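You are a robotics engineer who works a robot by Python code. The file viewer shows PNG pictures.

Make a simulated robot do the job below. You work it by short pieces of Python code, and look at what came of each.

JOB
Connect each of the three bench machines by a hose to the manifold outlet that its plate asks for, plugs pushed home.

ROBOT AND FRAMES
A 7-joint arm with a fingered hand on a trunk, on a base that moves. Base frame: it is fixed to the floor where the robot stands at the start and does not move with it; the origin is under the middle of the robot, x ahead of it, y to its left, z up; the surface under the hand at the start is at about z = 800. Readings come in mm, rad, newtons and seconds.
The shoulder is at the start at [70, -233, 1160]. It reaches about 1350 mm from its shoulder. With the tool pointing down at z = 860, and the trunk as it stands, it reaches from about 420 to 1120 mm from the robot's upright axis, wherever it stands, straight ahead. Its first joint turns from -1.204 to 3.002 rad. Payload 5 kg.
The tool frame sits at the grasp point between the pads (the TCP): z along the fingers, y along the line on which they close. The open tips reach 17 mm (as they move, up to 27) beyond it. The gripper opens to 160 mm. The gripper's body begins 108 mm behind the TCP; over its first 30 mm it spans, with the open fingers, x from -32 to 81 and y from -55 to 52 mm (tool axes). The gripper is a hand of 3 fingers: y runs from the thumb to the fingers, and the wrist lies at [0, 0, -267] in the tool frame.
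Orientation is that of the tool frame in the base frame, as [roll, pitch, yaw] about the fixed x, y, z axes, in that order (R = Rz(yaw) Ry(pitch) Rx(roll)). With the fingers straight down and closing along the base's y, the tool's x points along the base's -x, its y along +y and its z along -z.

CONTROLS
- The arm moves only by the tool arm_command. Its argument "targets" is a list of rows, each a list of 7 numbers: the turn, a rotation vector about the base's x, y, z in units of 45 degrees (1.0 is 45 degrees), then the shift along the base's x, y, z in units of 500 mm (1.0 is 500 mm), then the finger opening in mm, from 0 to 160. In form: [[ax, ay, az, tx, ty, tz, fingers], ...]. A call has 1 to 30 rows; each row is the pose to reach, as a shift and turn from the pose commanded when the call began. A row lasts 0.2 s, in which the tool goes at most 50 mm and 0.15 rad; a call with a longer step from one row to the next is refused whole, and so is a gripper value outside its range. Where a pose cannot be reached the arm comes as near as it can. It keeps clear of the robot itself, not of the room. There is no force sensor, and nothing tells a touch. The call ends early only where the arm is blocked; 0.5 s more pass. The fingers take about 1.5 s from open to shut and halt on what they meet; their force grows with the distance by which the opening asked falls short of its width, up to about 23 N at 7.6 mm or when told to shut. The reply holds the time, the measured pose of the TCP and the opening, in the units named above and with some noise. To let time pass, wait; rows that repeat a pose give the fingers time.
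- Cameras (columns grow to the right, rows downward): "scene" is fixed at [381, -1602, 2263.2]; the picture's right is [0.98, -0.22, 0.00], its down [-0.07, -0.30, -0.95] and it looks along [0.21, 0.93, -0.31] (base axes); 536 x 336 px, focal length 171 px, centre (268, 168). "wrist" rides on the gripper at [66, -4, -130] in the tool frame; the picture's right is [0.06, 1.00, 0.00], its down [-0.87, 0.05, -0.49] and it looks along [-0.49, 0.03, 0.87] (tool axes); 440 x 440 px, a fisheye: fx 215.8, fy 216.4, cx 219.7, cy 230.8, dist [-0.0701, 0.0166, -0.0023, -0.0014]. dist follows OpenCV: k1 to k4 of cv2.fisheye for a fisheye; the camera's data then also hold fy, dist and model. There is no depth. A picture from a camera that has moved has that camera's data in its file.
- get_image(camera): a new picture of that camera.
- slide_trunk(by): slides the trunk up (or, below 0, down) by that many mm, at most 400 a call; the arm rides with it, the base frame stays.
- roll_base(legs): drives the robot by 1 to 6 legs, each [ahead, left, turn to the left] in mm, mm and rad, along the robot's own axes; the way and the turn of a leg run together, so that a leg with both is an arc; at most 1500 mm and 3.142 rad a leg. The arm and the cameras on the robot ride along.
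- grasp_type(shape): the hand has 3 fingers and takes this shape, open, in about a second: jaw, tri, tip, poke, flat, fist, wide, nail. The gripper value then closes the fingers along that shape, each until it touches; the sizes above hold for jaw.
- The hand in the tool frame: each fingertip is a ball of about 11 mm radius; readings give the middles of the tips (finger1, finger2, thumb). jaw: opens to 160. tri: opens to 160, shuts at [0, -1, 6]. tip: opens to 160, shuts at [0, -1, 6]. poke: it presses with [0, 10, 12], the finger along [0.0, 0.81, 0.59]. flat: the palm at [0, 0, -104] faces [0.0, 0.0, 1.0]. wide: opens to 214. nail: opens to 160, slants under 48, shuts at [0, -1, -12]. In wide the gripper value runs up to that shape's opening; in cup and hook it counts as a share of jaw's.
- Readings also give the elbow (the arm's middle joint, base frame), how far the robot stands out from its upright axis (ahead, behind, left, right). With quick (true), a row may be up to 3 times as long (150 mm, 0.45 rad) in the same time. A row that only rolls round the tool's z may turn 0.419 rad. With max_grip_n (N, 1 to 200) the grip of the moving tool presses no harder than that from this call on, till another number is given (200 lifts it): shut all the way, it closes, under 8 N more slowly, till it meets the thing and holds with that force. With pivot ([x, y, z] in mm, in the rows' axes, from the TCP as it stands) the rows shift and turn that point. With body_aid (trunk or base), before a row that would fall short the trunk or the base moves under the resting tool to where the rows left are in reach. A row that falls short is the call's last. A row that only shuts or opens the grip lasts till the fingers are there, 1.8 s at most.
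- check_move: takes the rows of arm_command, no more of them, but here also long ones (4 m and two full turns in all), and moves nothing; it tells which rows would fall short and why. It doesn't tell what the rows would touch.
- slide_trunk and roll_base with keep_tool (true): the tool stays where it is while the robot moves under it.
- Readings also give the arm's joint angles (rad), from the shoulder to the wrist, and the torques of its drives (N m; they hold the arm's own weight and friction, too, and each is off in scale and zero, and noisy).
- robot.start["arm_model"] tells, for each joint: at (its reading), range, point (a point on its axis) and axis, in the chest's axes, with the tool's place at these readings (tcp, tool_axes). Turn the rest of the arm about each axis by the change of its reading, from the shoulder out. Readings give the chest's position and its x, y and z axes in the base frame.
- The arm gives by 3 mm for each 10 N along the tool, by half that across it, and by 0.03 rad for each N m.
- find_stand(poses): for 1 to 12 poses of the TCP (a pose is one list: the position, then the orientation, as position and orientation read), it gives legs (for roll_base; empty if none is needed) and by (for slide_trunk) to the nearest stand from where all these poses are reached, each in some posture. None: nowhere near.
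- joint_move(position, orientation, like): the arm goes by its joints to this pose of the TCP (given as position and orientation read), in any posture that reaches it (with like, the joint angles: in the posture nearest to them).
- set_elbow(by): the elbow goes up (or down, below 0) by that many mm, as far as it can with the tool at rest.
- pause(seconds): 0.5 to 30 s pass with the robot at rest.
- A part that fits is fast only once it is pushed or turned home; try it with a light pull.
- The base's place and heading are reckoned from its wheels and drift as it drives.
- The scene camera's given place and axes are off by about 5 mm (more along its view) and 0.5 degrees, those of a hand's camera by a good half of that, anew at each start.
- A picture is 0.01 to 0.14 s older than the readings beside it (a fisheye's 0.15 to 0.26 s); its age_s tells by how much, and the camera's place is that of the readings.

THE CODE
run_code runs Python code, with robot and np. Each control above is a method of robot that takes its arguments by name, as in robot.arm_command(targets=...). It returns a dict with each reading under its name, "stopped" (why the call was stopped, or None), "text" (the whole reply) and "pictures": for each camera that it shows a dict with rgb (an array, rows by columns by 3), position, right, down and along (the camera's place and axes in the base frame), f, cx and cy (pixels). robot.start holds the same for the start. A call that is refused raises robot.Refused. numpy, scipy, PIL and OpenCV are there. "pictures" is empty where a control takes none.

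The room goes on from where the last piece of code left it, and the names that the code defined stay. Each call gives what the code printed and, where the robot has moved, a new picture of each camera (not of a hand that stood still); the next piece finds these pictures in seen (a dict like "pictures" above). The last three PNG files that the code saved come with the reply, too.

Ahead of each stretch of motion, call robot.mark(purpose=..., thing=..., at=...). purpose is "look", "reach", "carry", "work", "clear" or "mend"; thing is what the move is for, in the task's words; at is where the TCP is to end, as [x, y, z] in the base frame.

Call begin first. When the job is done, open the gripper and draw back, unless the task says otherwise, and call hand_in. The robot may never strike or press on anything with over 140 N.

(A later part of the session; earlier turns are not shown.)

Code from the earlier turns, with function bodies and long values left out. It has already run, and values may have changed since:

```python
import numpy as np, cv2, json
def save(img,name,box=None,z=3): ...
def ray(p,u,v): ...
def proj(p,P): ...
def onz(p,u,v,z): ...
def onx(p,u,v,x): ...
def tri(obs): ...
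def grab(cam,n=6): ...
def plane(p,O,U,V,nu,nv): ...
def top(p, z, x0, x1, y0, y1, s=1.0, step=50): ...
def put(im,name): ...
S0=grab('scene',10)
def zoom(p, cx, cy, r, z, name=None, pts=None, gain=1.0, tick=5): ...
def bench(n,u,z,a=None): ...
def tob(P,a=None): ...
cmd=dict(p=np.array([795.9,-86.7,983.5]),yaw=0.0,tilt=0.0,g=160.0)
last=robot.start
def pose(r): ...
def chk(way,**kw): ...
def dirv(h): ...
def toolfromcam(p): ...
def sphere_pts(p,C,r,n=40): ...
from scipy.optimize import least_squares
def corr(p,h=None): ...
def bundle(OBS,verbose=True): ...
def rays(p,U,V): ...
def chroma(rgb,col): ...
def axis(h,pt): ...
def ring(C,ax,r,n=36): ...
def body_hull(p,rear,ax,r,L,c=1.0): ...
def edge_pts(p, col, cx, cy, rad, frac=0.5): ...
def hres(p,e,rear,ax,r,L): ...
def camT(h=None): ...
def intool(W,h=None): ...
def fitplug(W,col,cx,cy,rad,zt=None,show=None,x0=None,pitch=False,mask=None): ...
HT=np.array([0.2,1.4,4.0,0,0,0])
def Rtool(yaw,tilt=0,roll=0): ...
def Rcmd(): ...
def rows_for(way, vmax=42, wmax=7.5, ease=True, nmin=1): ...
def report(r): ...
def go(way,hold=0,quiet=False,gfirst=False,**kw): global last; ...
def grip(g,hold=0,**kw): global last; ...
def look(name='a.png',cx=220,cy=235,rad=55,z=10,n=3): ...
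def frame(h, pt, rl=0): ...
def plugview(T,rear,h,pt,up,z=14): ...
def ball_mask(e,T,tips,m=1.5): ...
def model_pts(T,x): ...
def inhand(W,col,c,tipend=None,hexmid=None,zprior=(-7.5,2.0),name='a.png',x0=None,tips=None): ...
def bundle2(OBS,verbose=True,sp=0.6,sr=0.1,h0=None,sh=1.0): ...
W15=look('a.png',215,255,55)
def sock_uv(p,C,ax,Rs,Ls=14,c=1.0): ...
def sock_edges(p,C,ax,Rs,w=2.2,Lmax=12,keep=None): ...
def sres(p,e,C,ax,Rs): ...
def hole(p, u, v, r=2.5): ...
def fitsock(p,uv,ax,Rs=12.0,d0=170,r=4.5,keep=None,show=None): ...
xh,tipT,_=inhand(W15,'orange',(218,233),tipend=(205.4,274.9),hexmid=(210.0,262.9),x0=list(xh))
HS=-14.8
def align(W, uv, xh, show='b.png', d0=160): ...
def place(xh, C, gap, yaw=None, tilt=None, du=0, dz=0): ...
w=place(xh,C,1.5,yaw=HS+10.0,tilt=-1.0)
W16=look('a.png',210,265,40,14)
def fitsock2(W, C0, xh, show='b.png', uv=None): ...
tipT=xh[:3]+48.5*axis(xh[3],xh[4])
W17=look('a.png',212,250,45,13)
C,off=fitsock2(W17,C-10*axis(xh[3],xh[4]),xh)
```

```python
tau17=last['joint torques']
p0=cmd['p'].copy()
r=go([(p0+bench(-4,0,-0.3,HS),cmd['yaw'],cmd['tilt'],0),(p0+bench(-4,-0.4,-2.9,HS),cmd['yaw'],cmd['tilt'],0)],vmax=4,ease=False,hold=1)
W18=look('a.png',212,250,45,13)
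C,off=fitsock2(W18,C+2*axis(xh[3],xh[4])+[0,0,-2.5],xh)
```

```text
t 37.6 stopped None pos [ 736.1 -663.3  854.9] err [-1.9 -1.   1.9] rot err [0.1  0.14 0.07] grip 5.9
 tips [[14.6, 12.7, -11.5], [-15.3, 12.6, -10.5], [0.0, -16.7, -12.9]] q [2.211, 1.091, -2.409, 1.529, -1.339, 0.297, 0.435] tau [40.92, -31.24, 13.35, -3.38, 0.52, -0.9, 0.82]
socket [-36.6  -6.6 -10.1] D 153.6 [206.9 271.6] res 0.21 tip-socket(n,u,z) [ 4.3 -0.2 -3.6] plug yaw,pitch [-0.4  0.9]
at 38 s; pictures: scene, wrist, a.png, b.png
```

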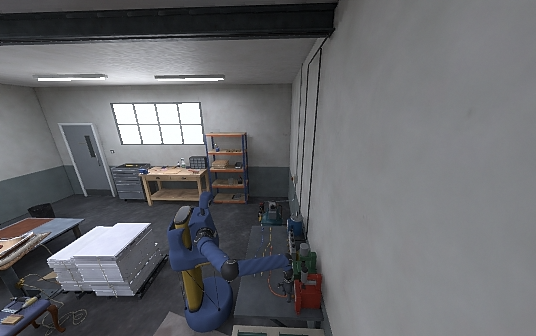

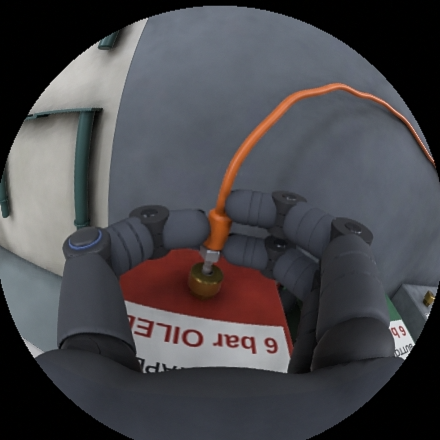

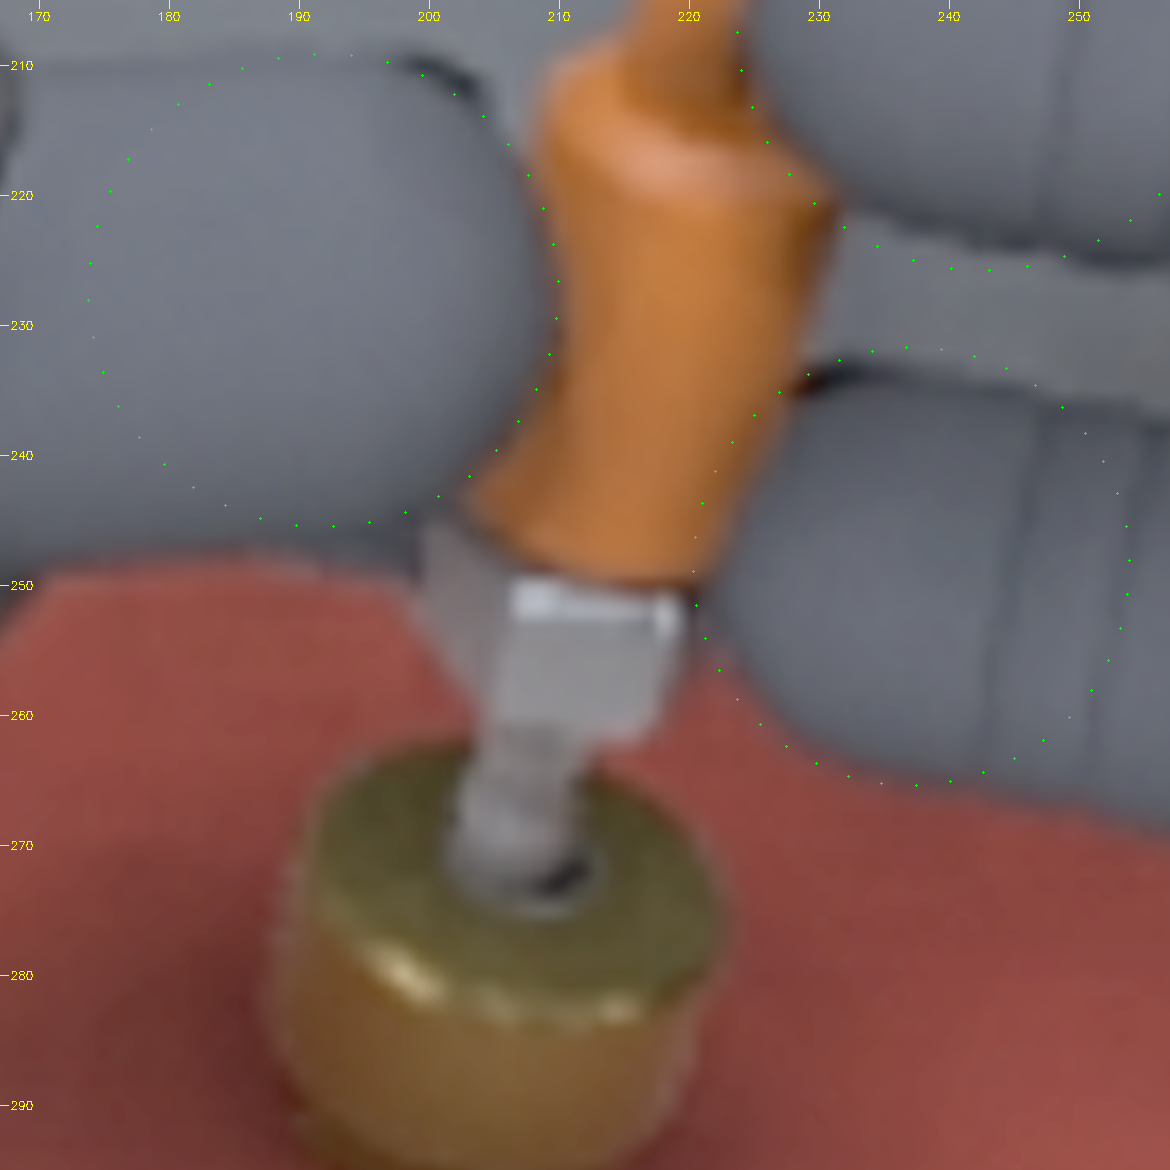

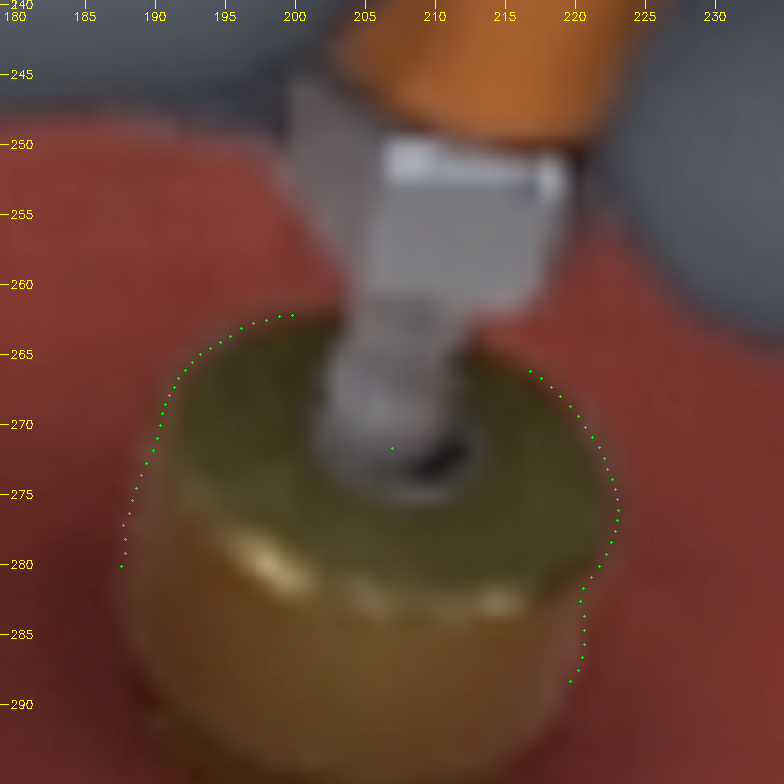

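```python
p0=cmd['p'].copy()
r=go([(p0+bench(1.5,0.6,0,HS),cmd['yaw'],cmd['tilt'],0),(p0+bench(6,0.6,0,HS),cmd['yaw'],cmd['tilt'],0)],vmax=2.1,ease=False,hold=1)
W19=look('a.png',212,250,45,13)
```

```text
t 38.9 stopped None pos [ 741.4 -663.9  854.3] err [-2.6 -0.7  1.3] rot err [0.1  0.14 0.07] grip 5.6
 tips [[14.6, 12.7, -11.5], [-15.3, 12.6, -10.5], [0.5, -15.9, -13.2]] q [2.201, 1.079, -2.405, 1.511, -1.333, 0.304, 0.431] tau [41.03, -32.44, 14.53, -5.82, 1.54, -1.26, 0.76]
at 39 s; pictures: scene, wrist, a.png
```

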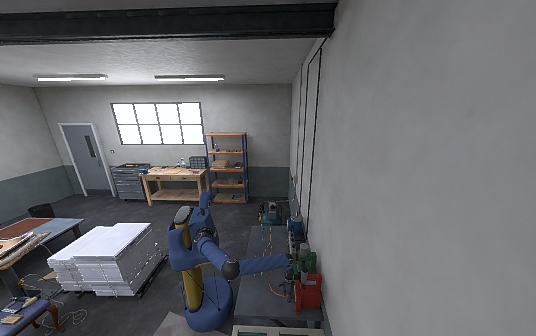

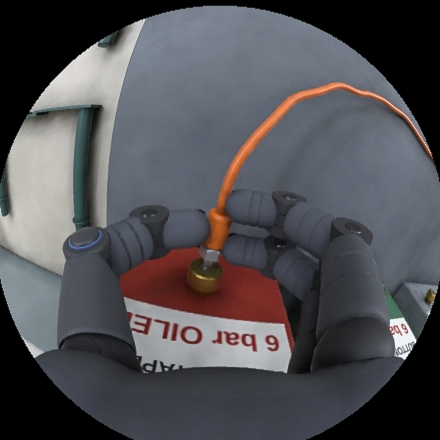

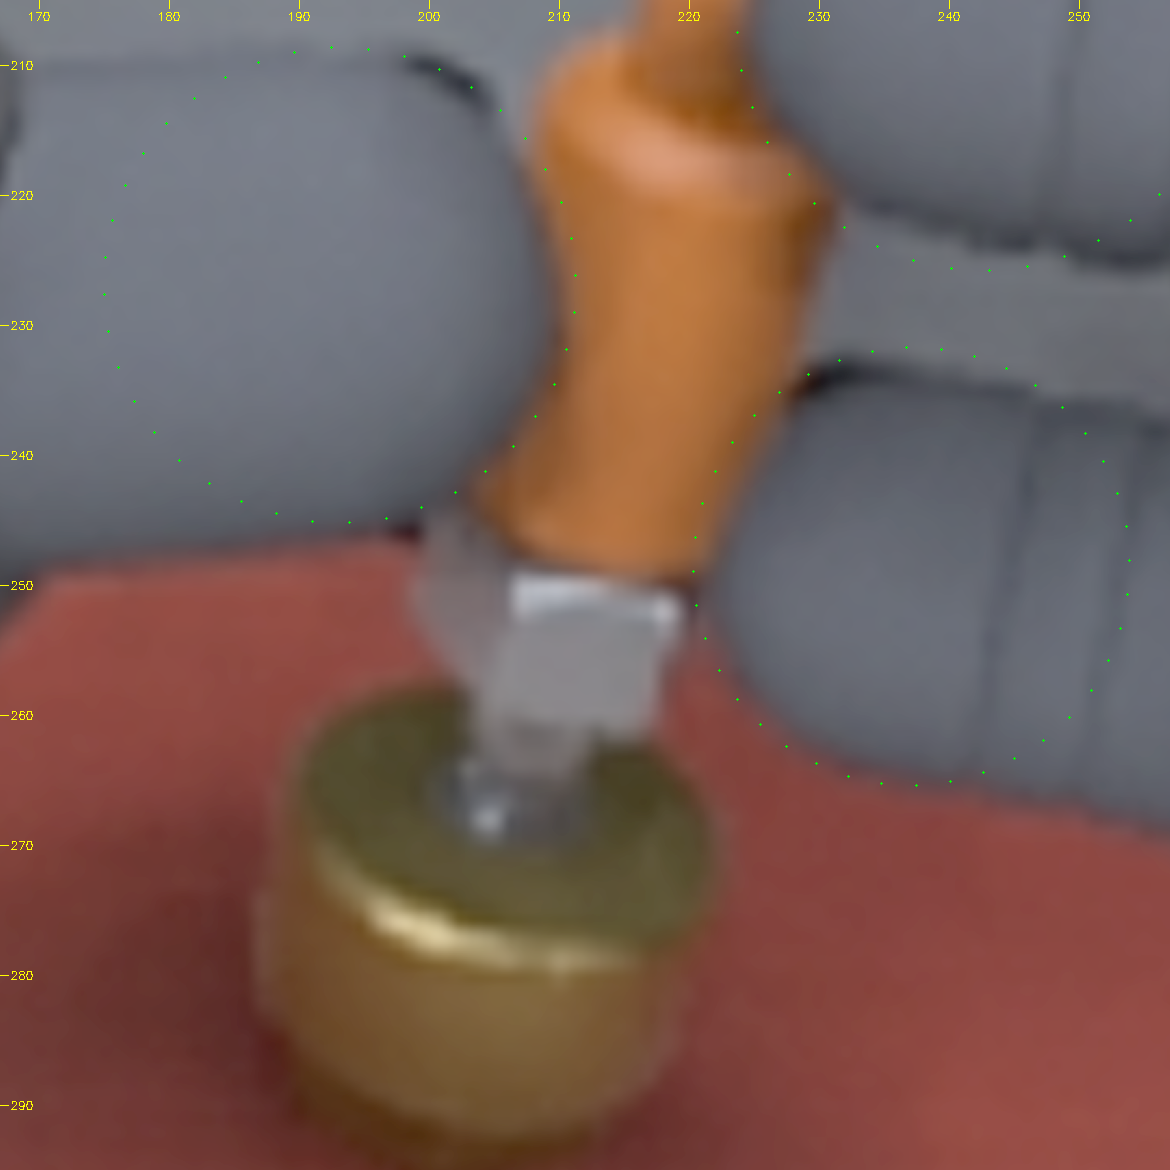

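```python
p0=cmd['p'].copy()
r=go([(p0+bench(7,0,0,HS),cmd['yaw'],cmd['tilt'],0)],vmax=2.4,ease=False,hold=1)
W20=look('a.png',212,245,45,13)
```

```text
t 39.8 stopped None pos [ 746.9 -664.5  853.5] err [-3.9  0.5  0.5] rot err [0.11 0.25 0.07] grip 5.7
 tips [[14.6, 12.7, -11.5], [-15.3, 12.6, -10.5], [0.5, -15.9, -13.2]] q [2.192, 1.07, -2.402, 1.496, -1.332, 0.309, 0.422] tau [44.3, -35.68, 16.79, -8.14, 2.43, -1.98, 0.63]
at 40 s; pictures: scene, wrist, a.png
```

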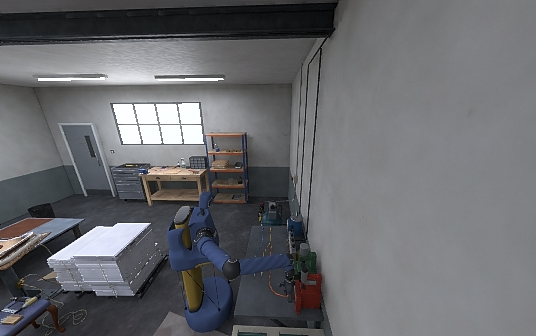

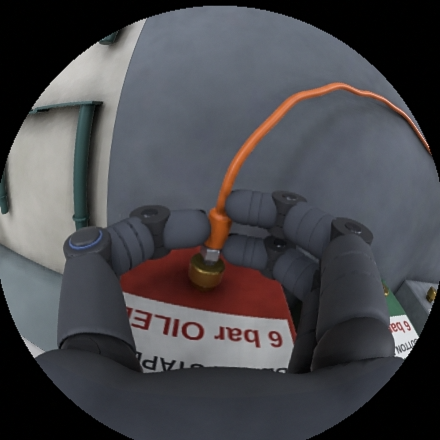

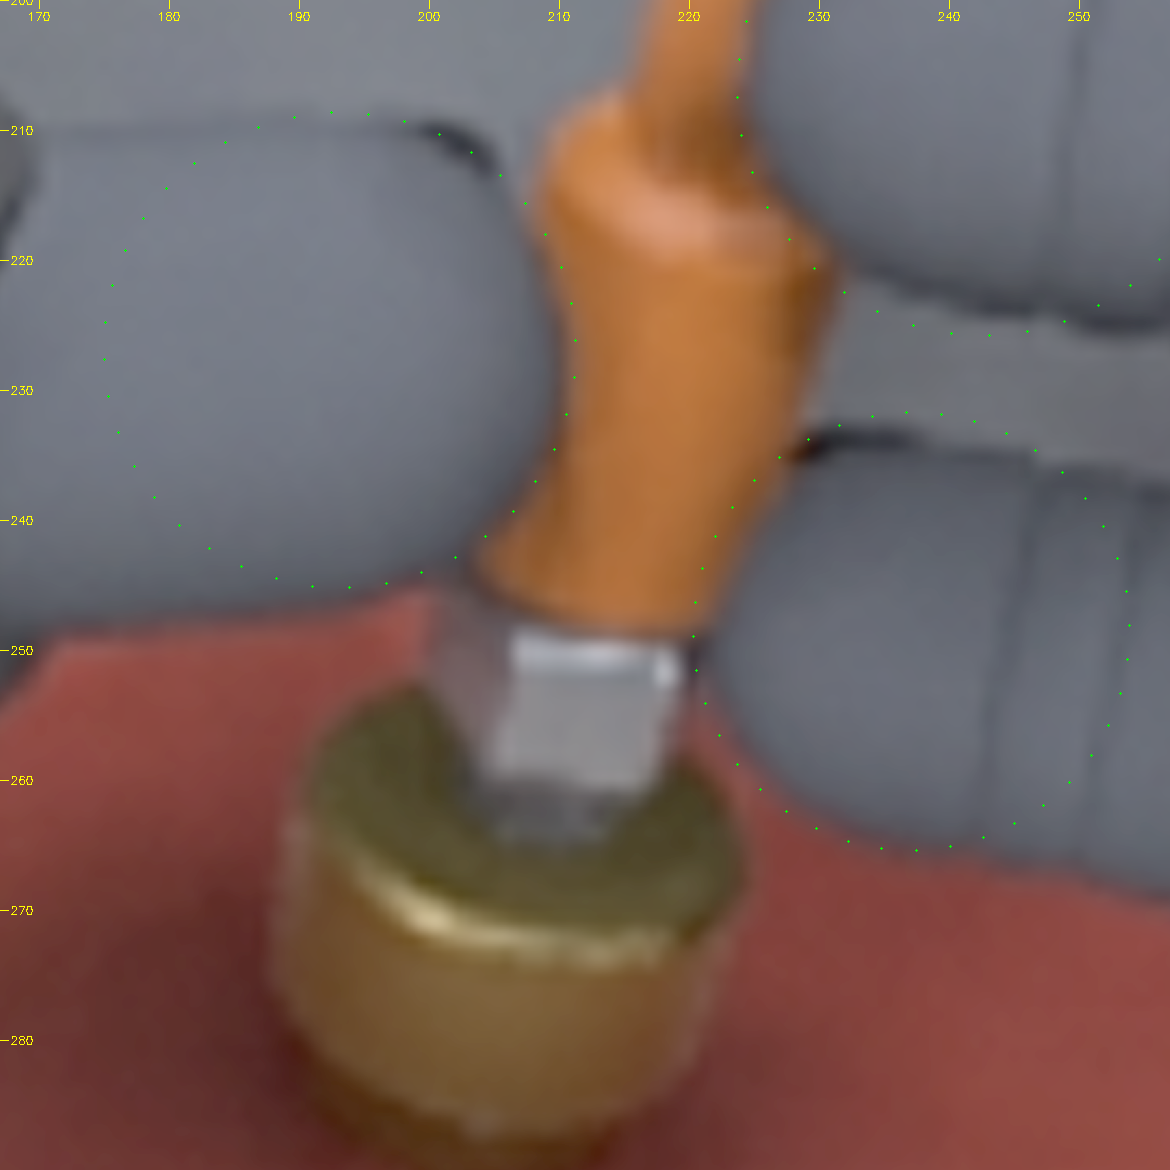

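```python
p0=cmd['p'].copy()
r=go([(p0+bench(9,0,0,HS),cmd['yaw'],cmd['tilt'],0)],vmax=2.3,ease=False,hold=1,max_grip_n=18)
W21=look('a.png',212,245,45,13)
```

```text
t 40.9 stopped None pos [ 754.1 -666.8  853.8] err [-5.4  0.5  0.8] rot err [-0.03  0.09  0.01] grip 5.1
 tips [[14.6, 12.7, -11.5], [-15.3, 12.6, -10.5], [-0.5, -15.2, -13.3]] q [2.178, 1.058, -2.398, 1.473, -1.328, 0.316, 0.414] tau [48.55, -38.07, 18.28, -11.95, 4.28, -2.79, 0.78]
at 41 s; pictures: scene, wrist, a.png
```

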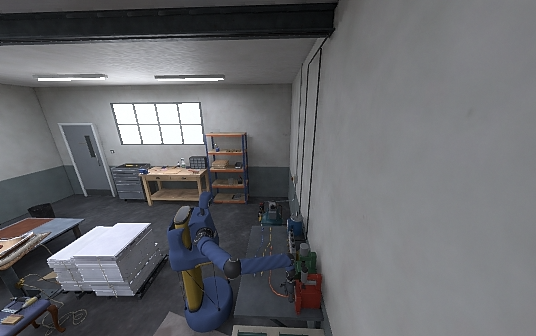

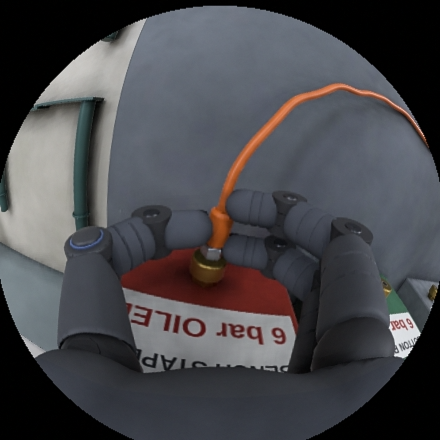

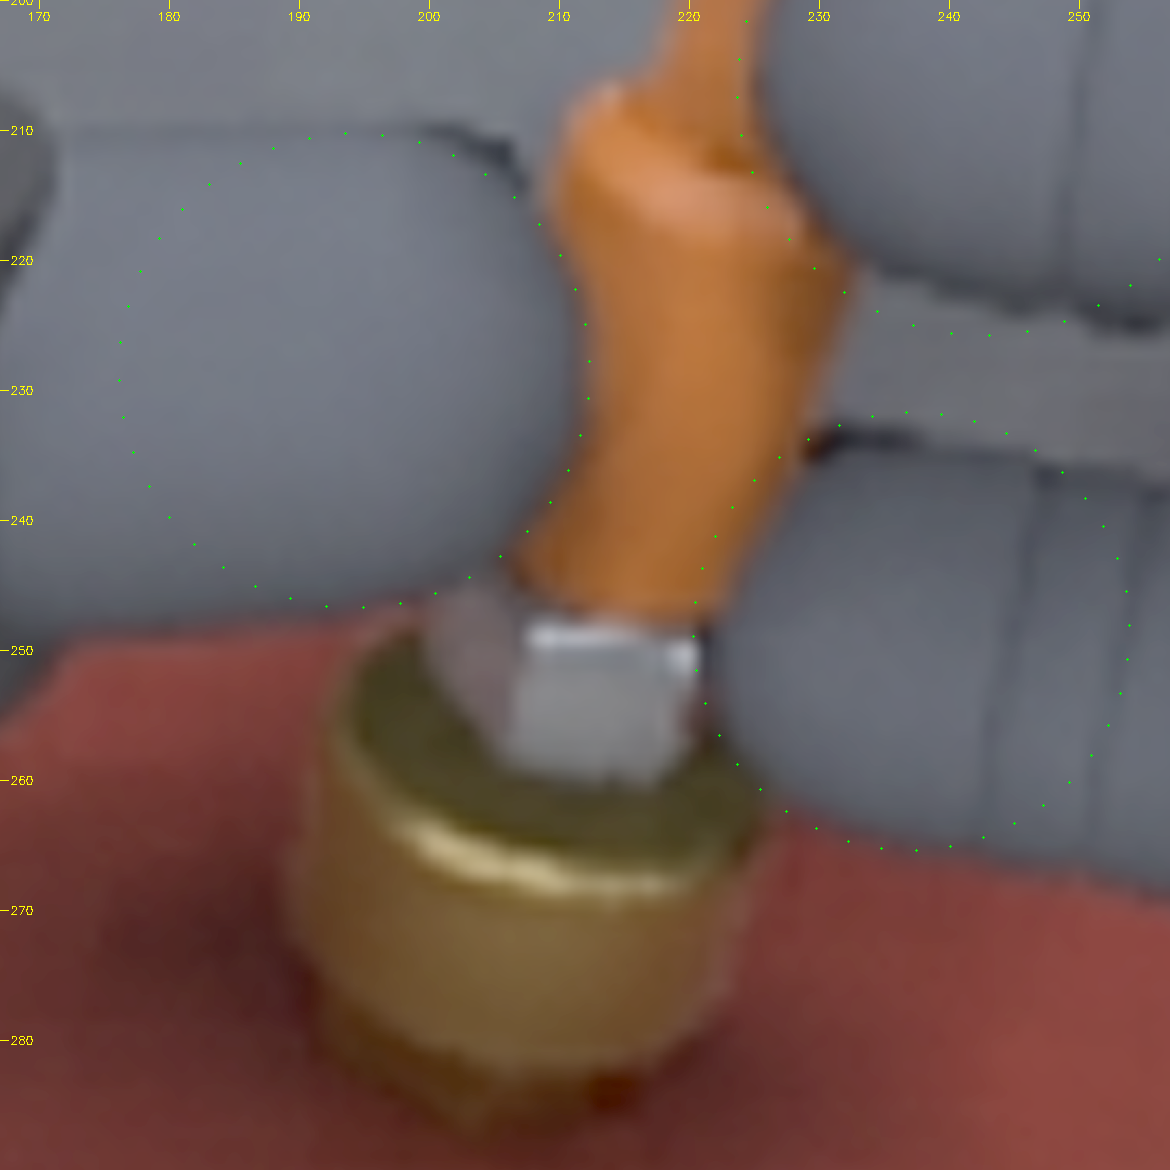

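```python
p0=cmd['p'].copy()
r=go([(p0+bench(3.5,0,0,HS),cmd['yaw'],cmd['tilt'],0)],vmax=1.8,ease=False,hold=1,max_grip_n=23)
W22=look('a.png',212,245,45,13)
put(np.hstack([zoom(W,211,258,24,9,gain=1.5) for W in(W20,W21,W22)]),'b.png')
```

```text
t 41.6 stopped None pos [ 754.5 -667.   853.7] err [-8.3  1.2  0.7] rot err [-0.03  0.09  0.01] grip 4.8
 tips [[14.6, 12.9, -9.3], [-15.3, 12.6, -10.5], [0.1, -14.4, -13.7]] q [2.175, 1.056, -2.398, 1.468, -1.326, 0.318, 0.412] tau [50.92, -39.86, 21.66, -15.8, 6.36, -3.68, 0.79]
at 42 s; pictures: scene, wrist, a.png, b.png
```

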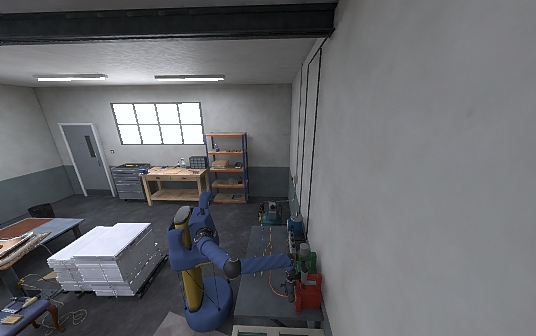

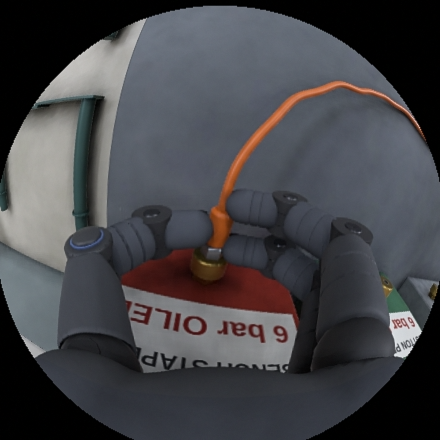

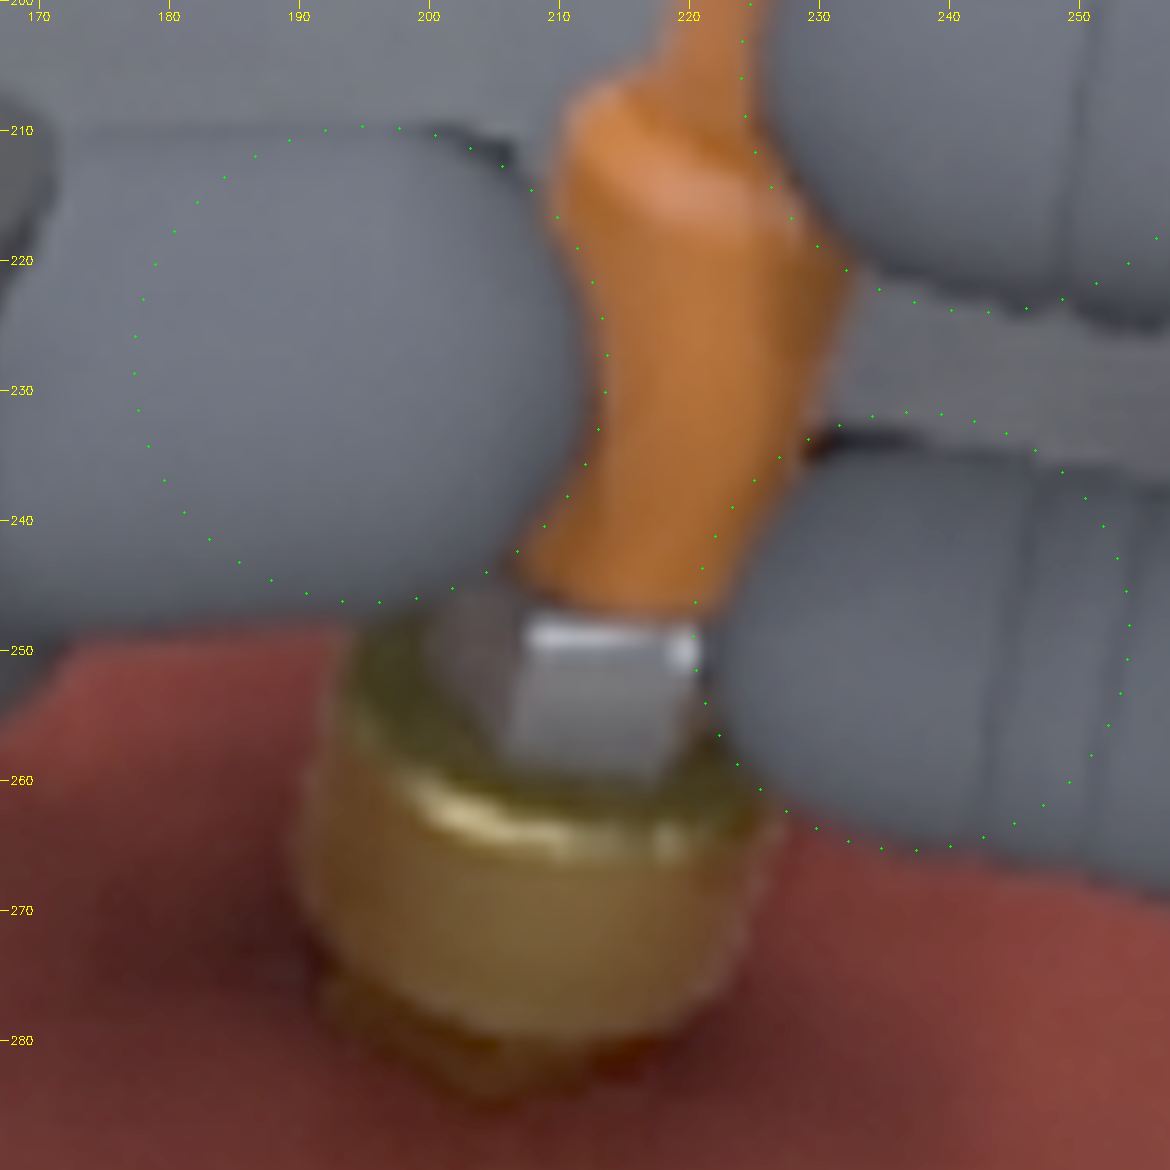

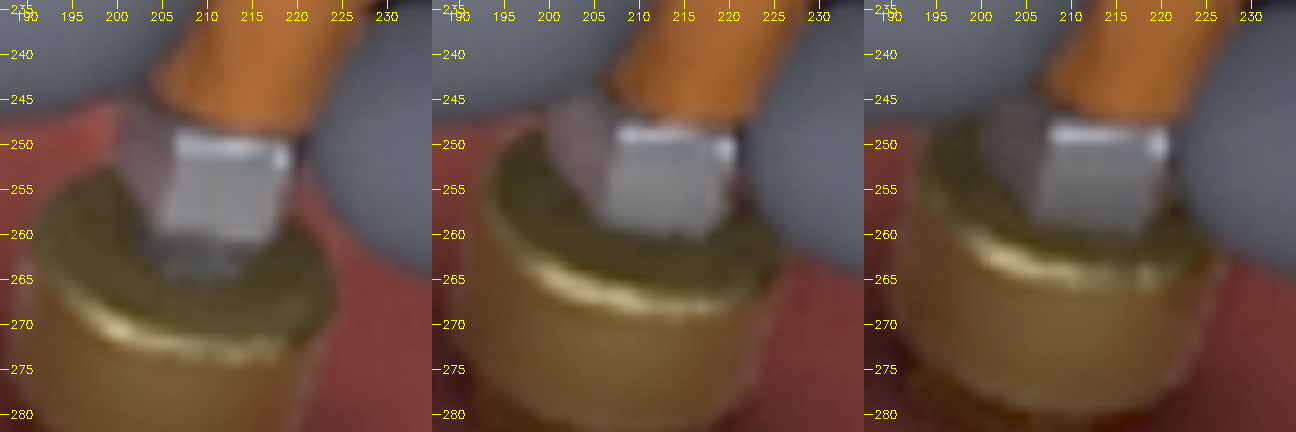

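```python
p0=cmd['p'].copy()
r=go([(p0+bench(-8,0,0,HS),cmd['yaw'],cmd['tilt'],0)],vmax=3,ease=False,hold=2)
W23=look('a.png',212,245,45,13)
put(np.hstack([zoom(W,211,258,24,9,gain=1.5) for W in(W21,W22,W23)]),'b.png')
```

```text
t 42.7 stopped None pos [ 753.8 -667.   853.9] err [-1.3 -0.8  0.9] rot err [0.21 0.01 0.12] grip 4.2
 tips [[14.6, 12.9, -9.3], [-15.3, 12.6, -10.5], [0.2, -14.6, -12.9]] q [2.182, 1.065, -2.395, 1.478, -1.332, 0.311, 0.414] tau [45.55, -34.72, 15.42, -7.7, 1.32, -1.7, 0.75]
at 43 s; pictures: scene, wrist, a.png, b.png
```

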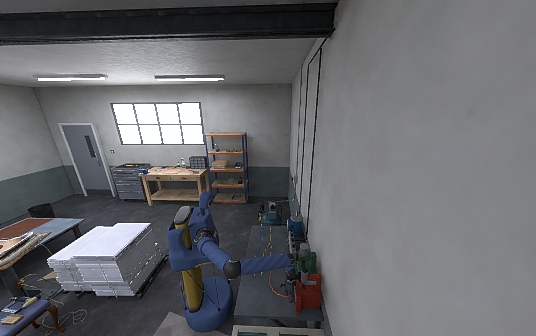

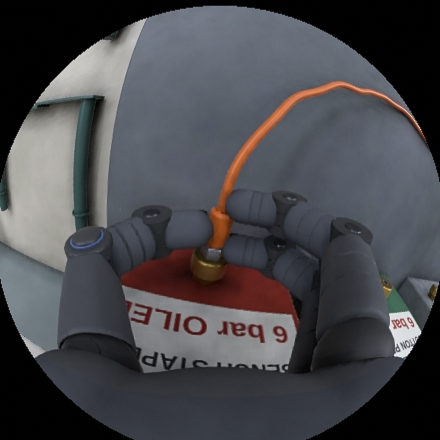

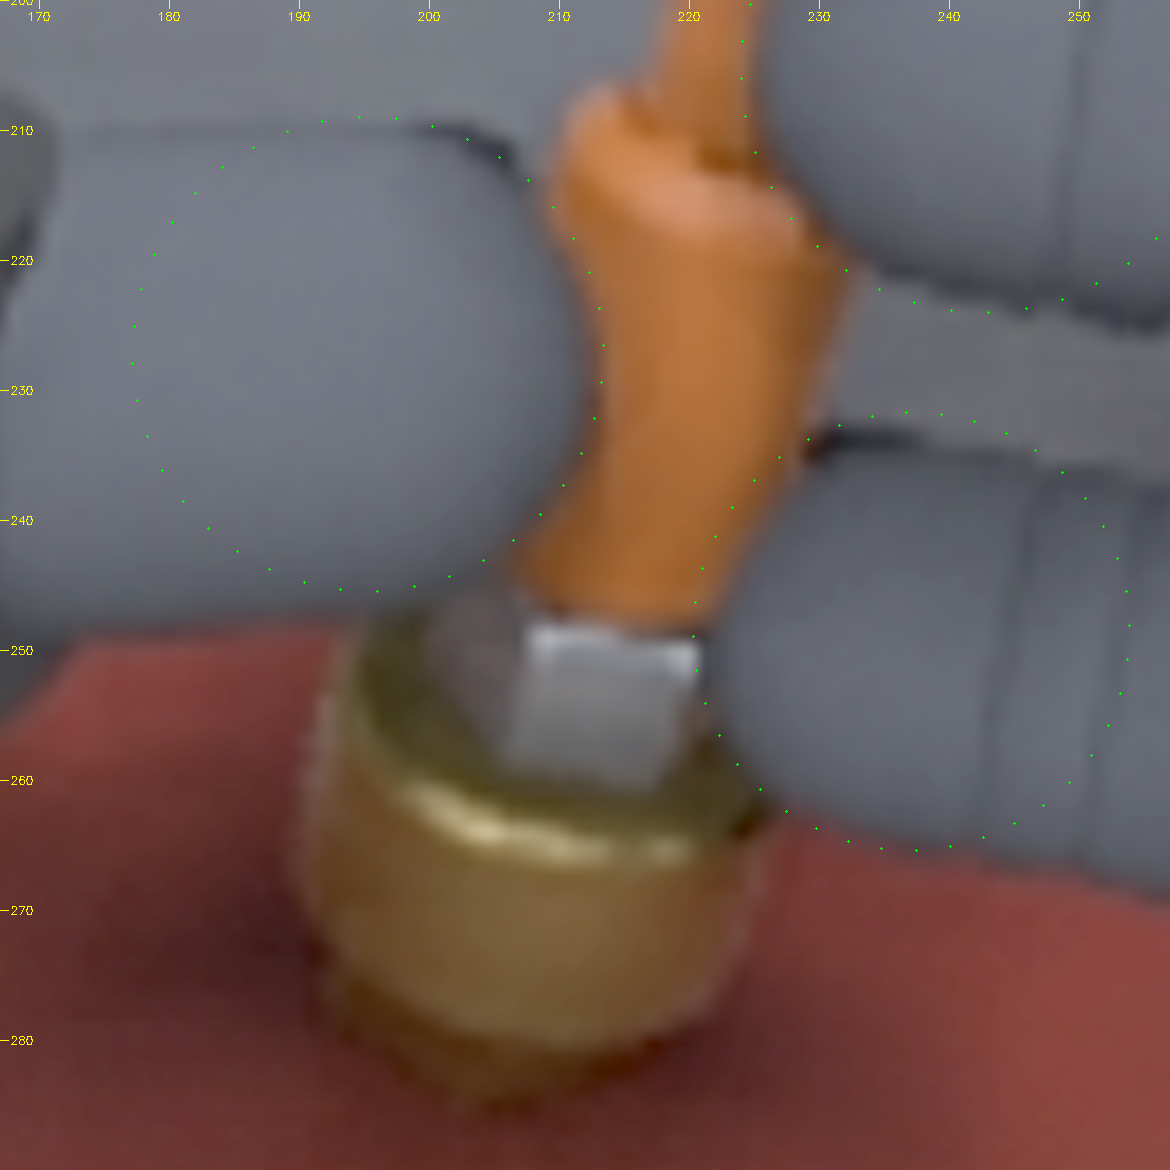

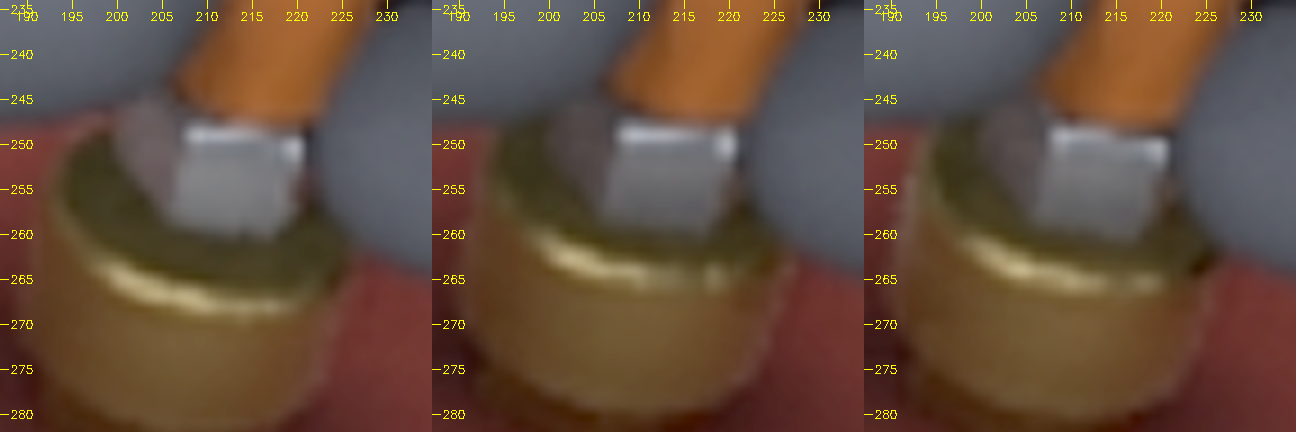

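```python
p0=cmd['p'].copy()
r=go([(p0+bench(-4,0,0,HS),cmd['yaw'],cmd['tilt'],0)],vmax=2,ease=False,hold=1)
W24=look('a.png',212,245,45,13)
put(np.hstack([zoom(W,211,258,24,9,gain=1.5) for W in(W22,W23,W24)]),'b.png')
```

```text
t 43.6 stopped None pos [ 752.1 -665.3  853.7] err [ 0.9 -0.1  0.7] rot err [0.1  0.08 0.12] grip 3.7
 tips [[14.9, 12.5, -12.1], [-15.3, 12.6, -10.5], [0.2, -14.6, -12.9]] q [2.183, 1.066, -2.393, 1.484, -1.333, 0.309, 0.415] tau [41.95, -30.94, 12.58, -1.71, -1.11, -0.06, 0.61]
at 44 s; pictures: scene, wrist, a.png, b.png
```

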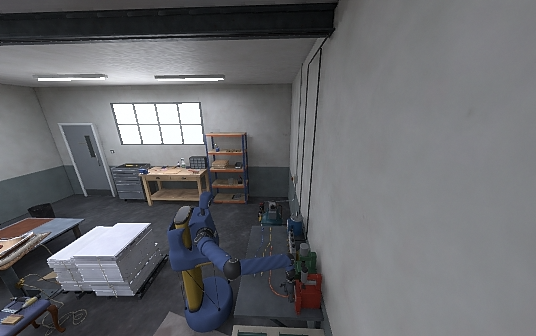

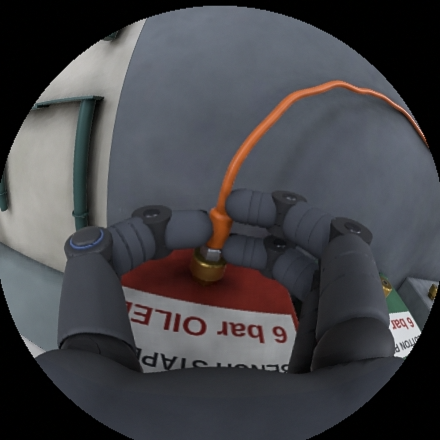

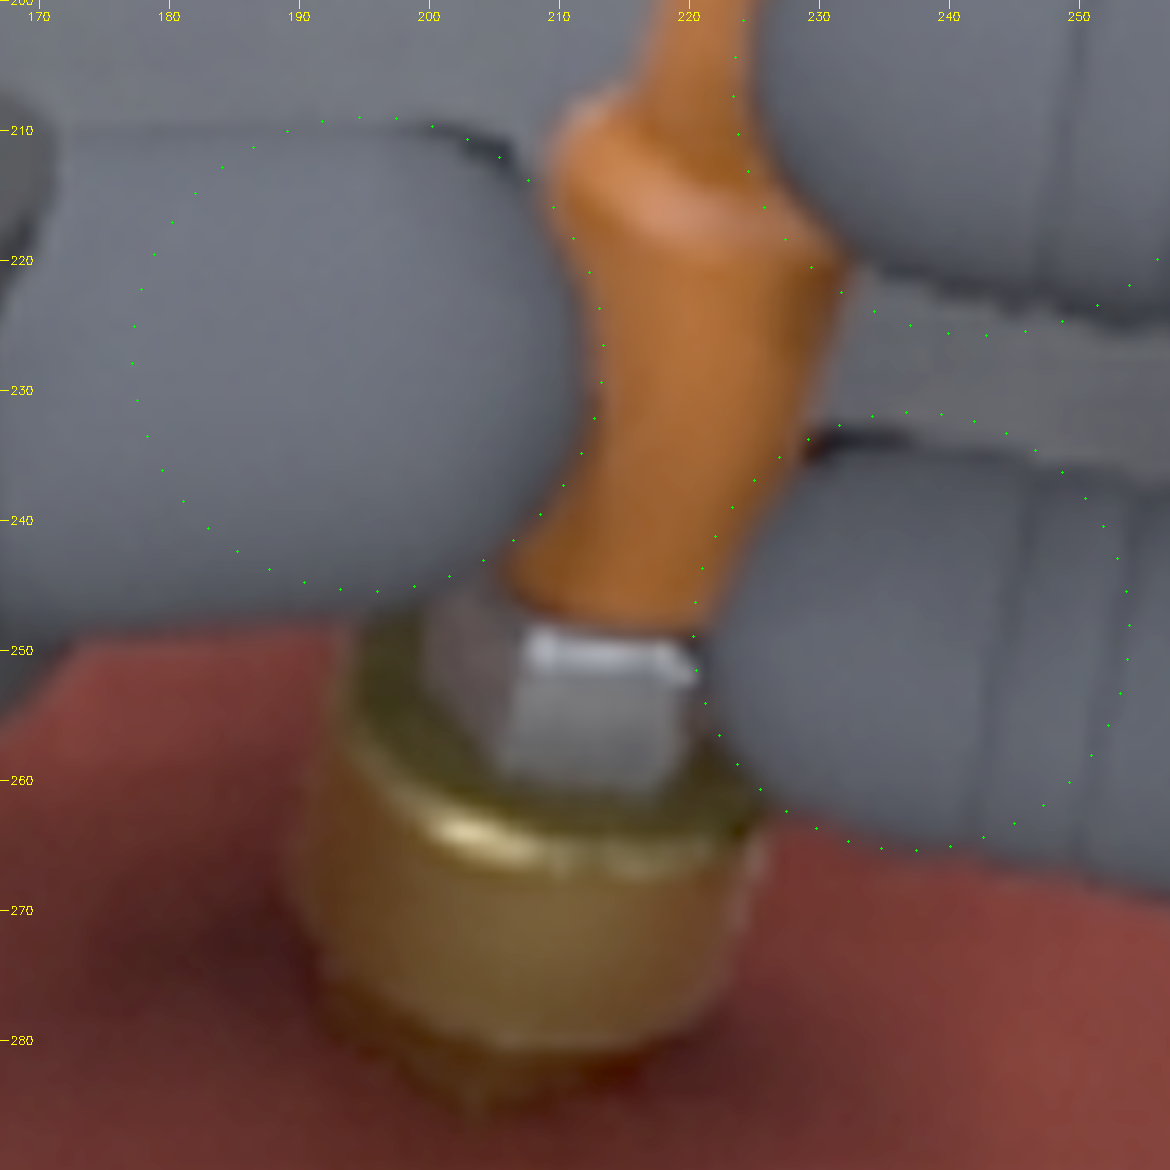

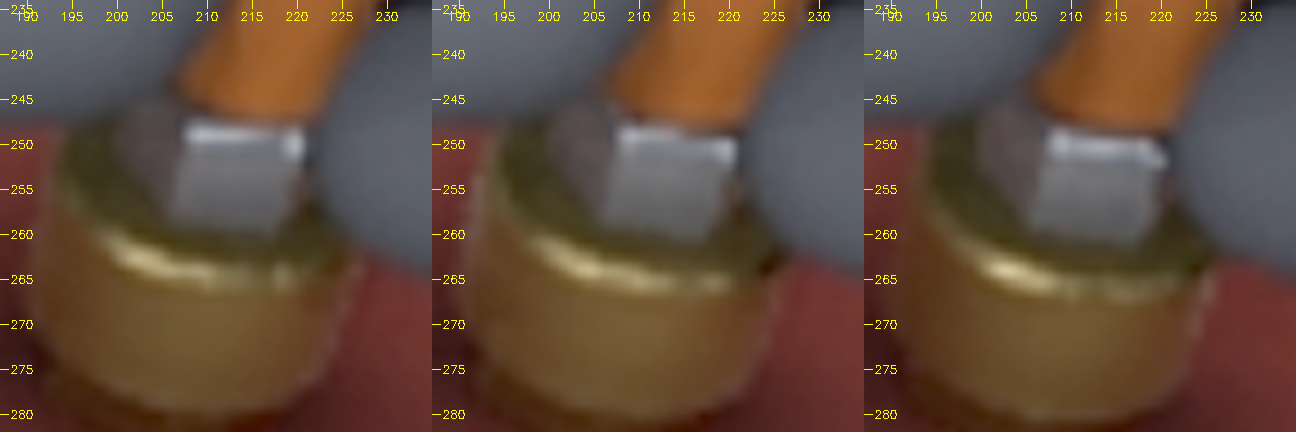

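```python
S2=grab('scene',10)
put(np.vstack([top(S0,807,500,1000,-800,350,1.2,100),top(S2,807,500,1000,-800,350,1.2,100)]),'a.png')
print(cmd, tob(cmd['p']))
```

```text
{'p': array([ 751.23714461, -665.16372533,  852.98534991]), 'yaw': np.float64(-4.800000000000001), 'tilt': np.float64(-1.0), 'g': np.float64(0.0), 'roll': np.float64(0.0)} [ 897.79639988 -448.0643406   852.98534991]
at 44 s; pictures: a.png
```

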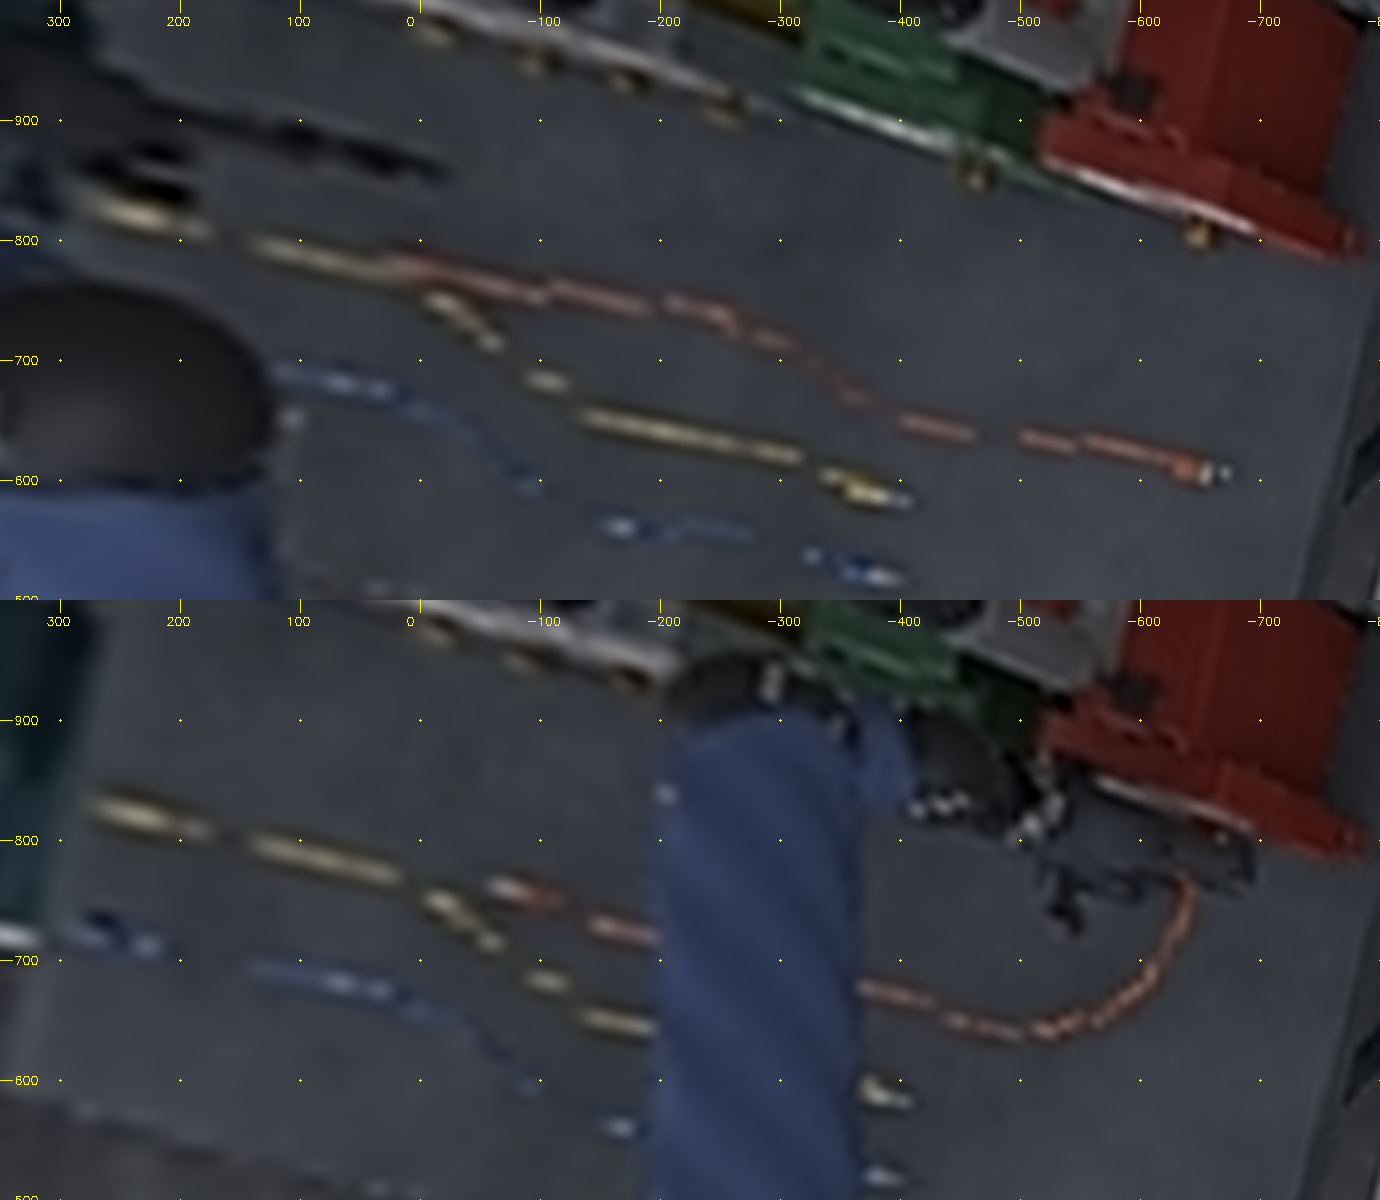

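```python
robot.mark(purpose='clear',thing='orange plug in the bench stapler',at=[700,-640,905])
r=go([(cmd['p']+bench(2,0,0,HS),cmd['yaw'],cmd['tilt'],32)],nmin=1,hold=2,max_grip_n=200)
W25=look('a.png',212,245,45,13,n=5)
x25,e=fitplug(W25,'orange',219,230,30,pitch=True)
C,off=fitsock2(W25,x25[:3]+34*axis(x25[3],x25[4]),x25)
```

```text
t 44.7 stopped None pos [ 750.8 -667.4  854.3] err [-2.4 -1.7  1.3] rot err [0.1  0.08 0.12] grip 31.7
 tips [[14.1, 26.1, -11.3], [-15.3, 27.6, -12.1], [-0.3, -28.2, -13.3]] q [2.182, 1.066, -2.393, 1.482, -1.333, 0.311, 0.415] tau [41.72, -32.66, 13.02, -4.98, 0.48, -0.83, 0.7]
rear [ 7.33  1.59 -7.42] dir [189.3   8.3] r,L 7.5 24.2 res 0.11 77
socket [-26.5  -4.   -4.4] D 151.8 [211.4 255.7] res 0.29 tip-socket(n,u,z) [13.7  0.2 -4.2] plug yaw,pitch [ 0.7 -9.3]
at 45 s; pictures: scene, wrist, a.png, b.png
```

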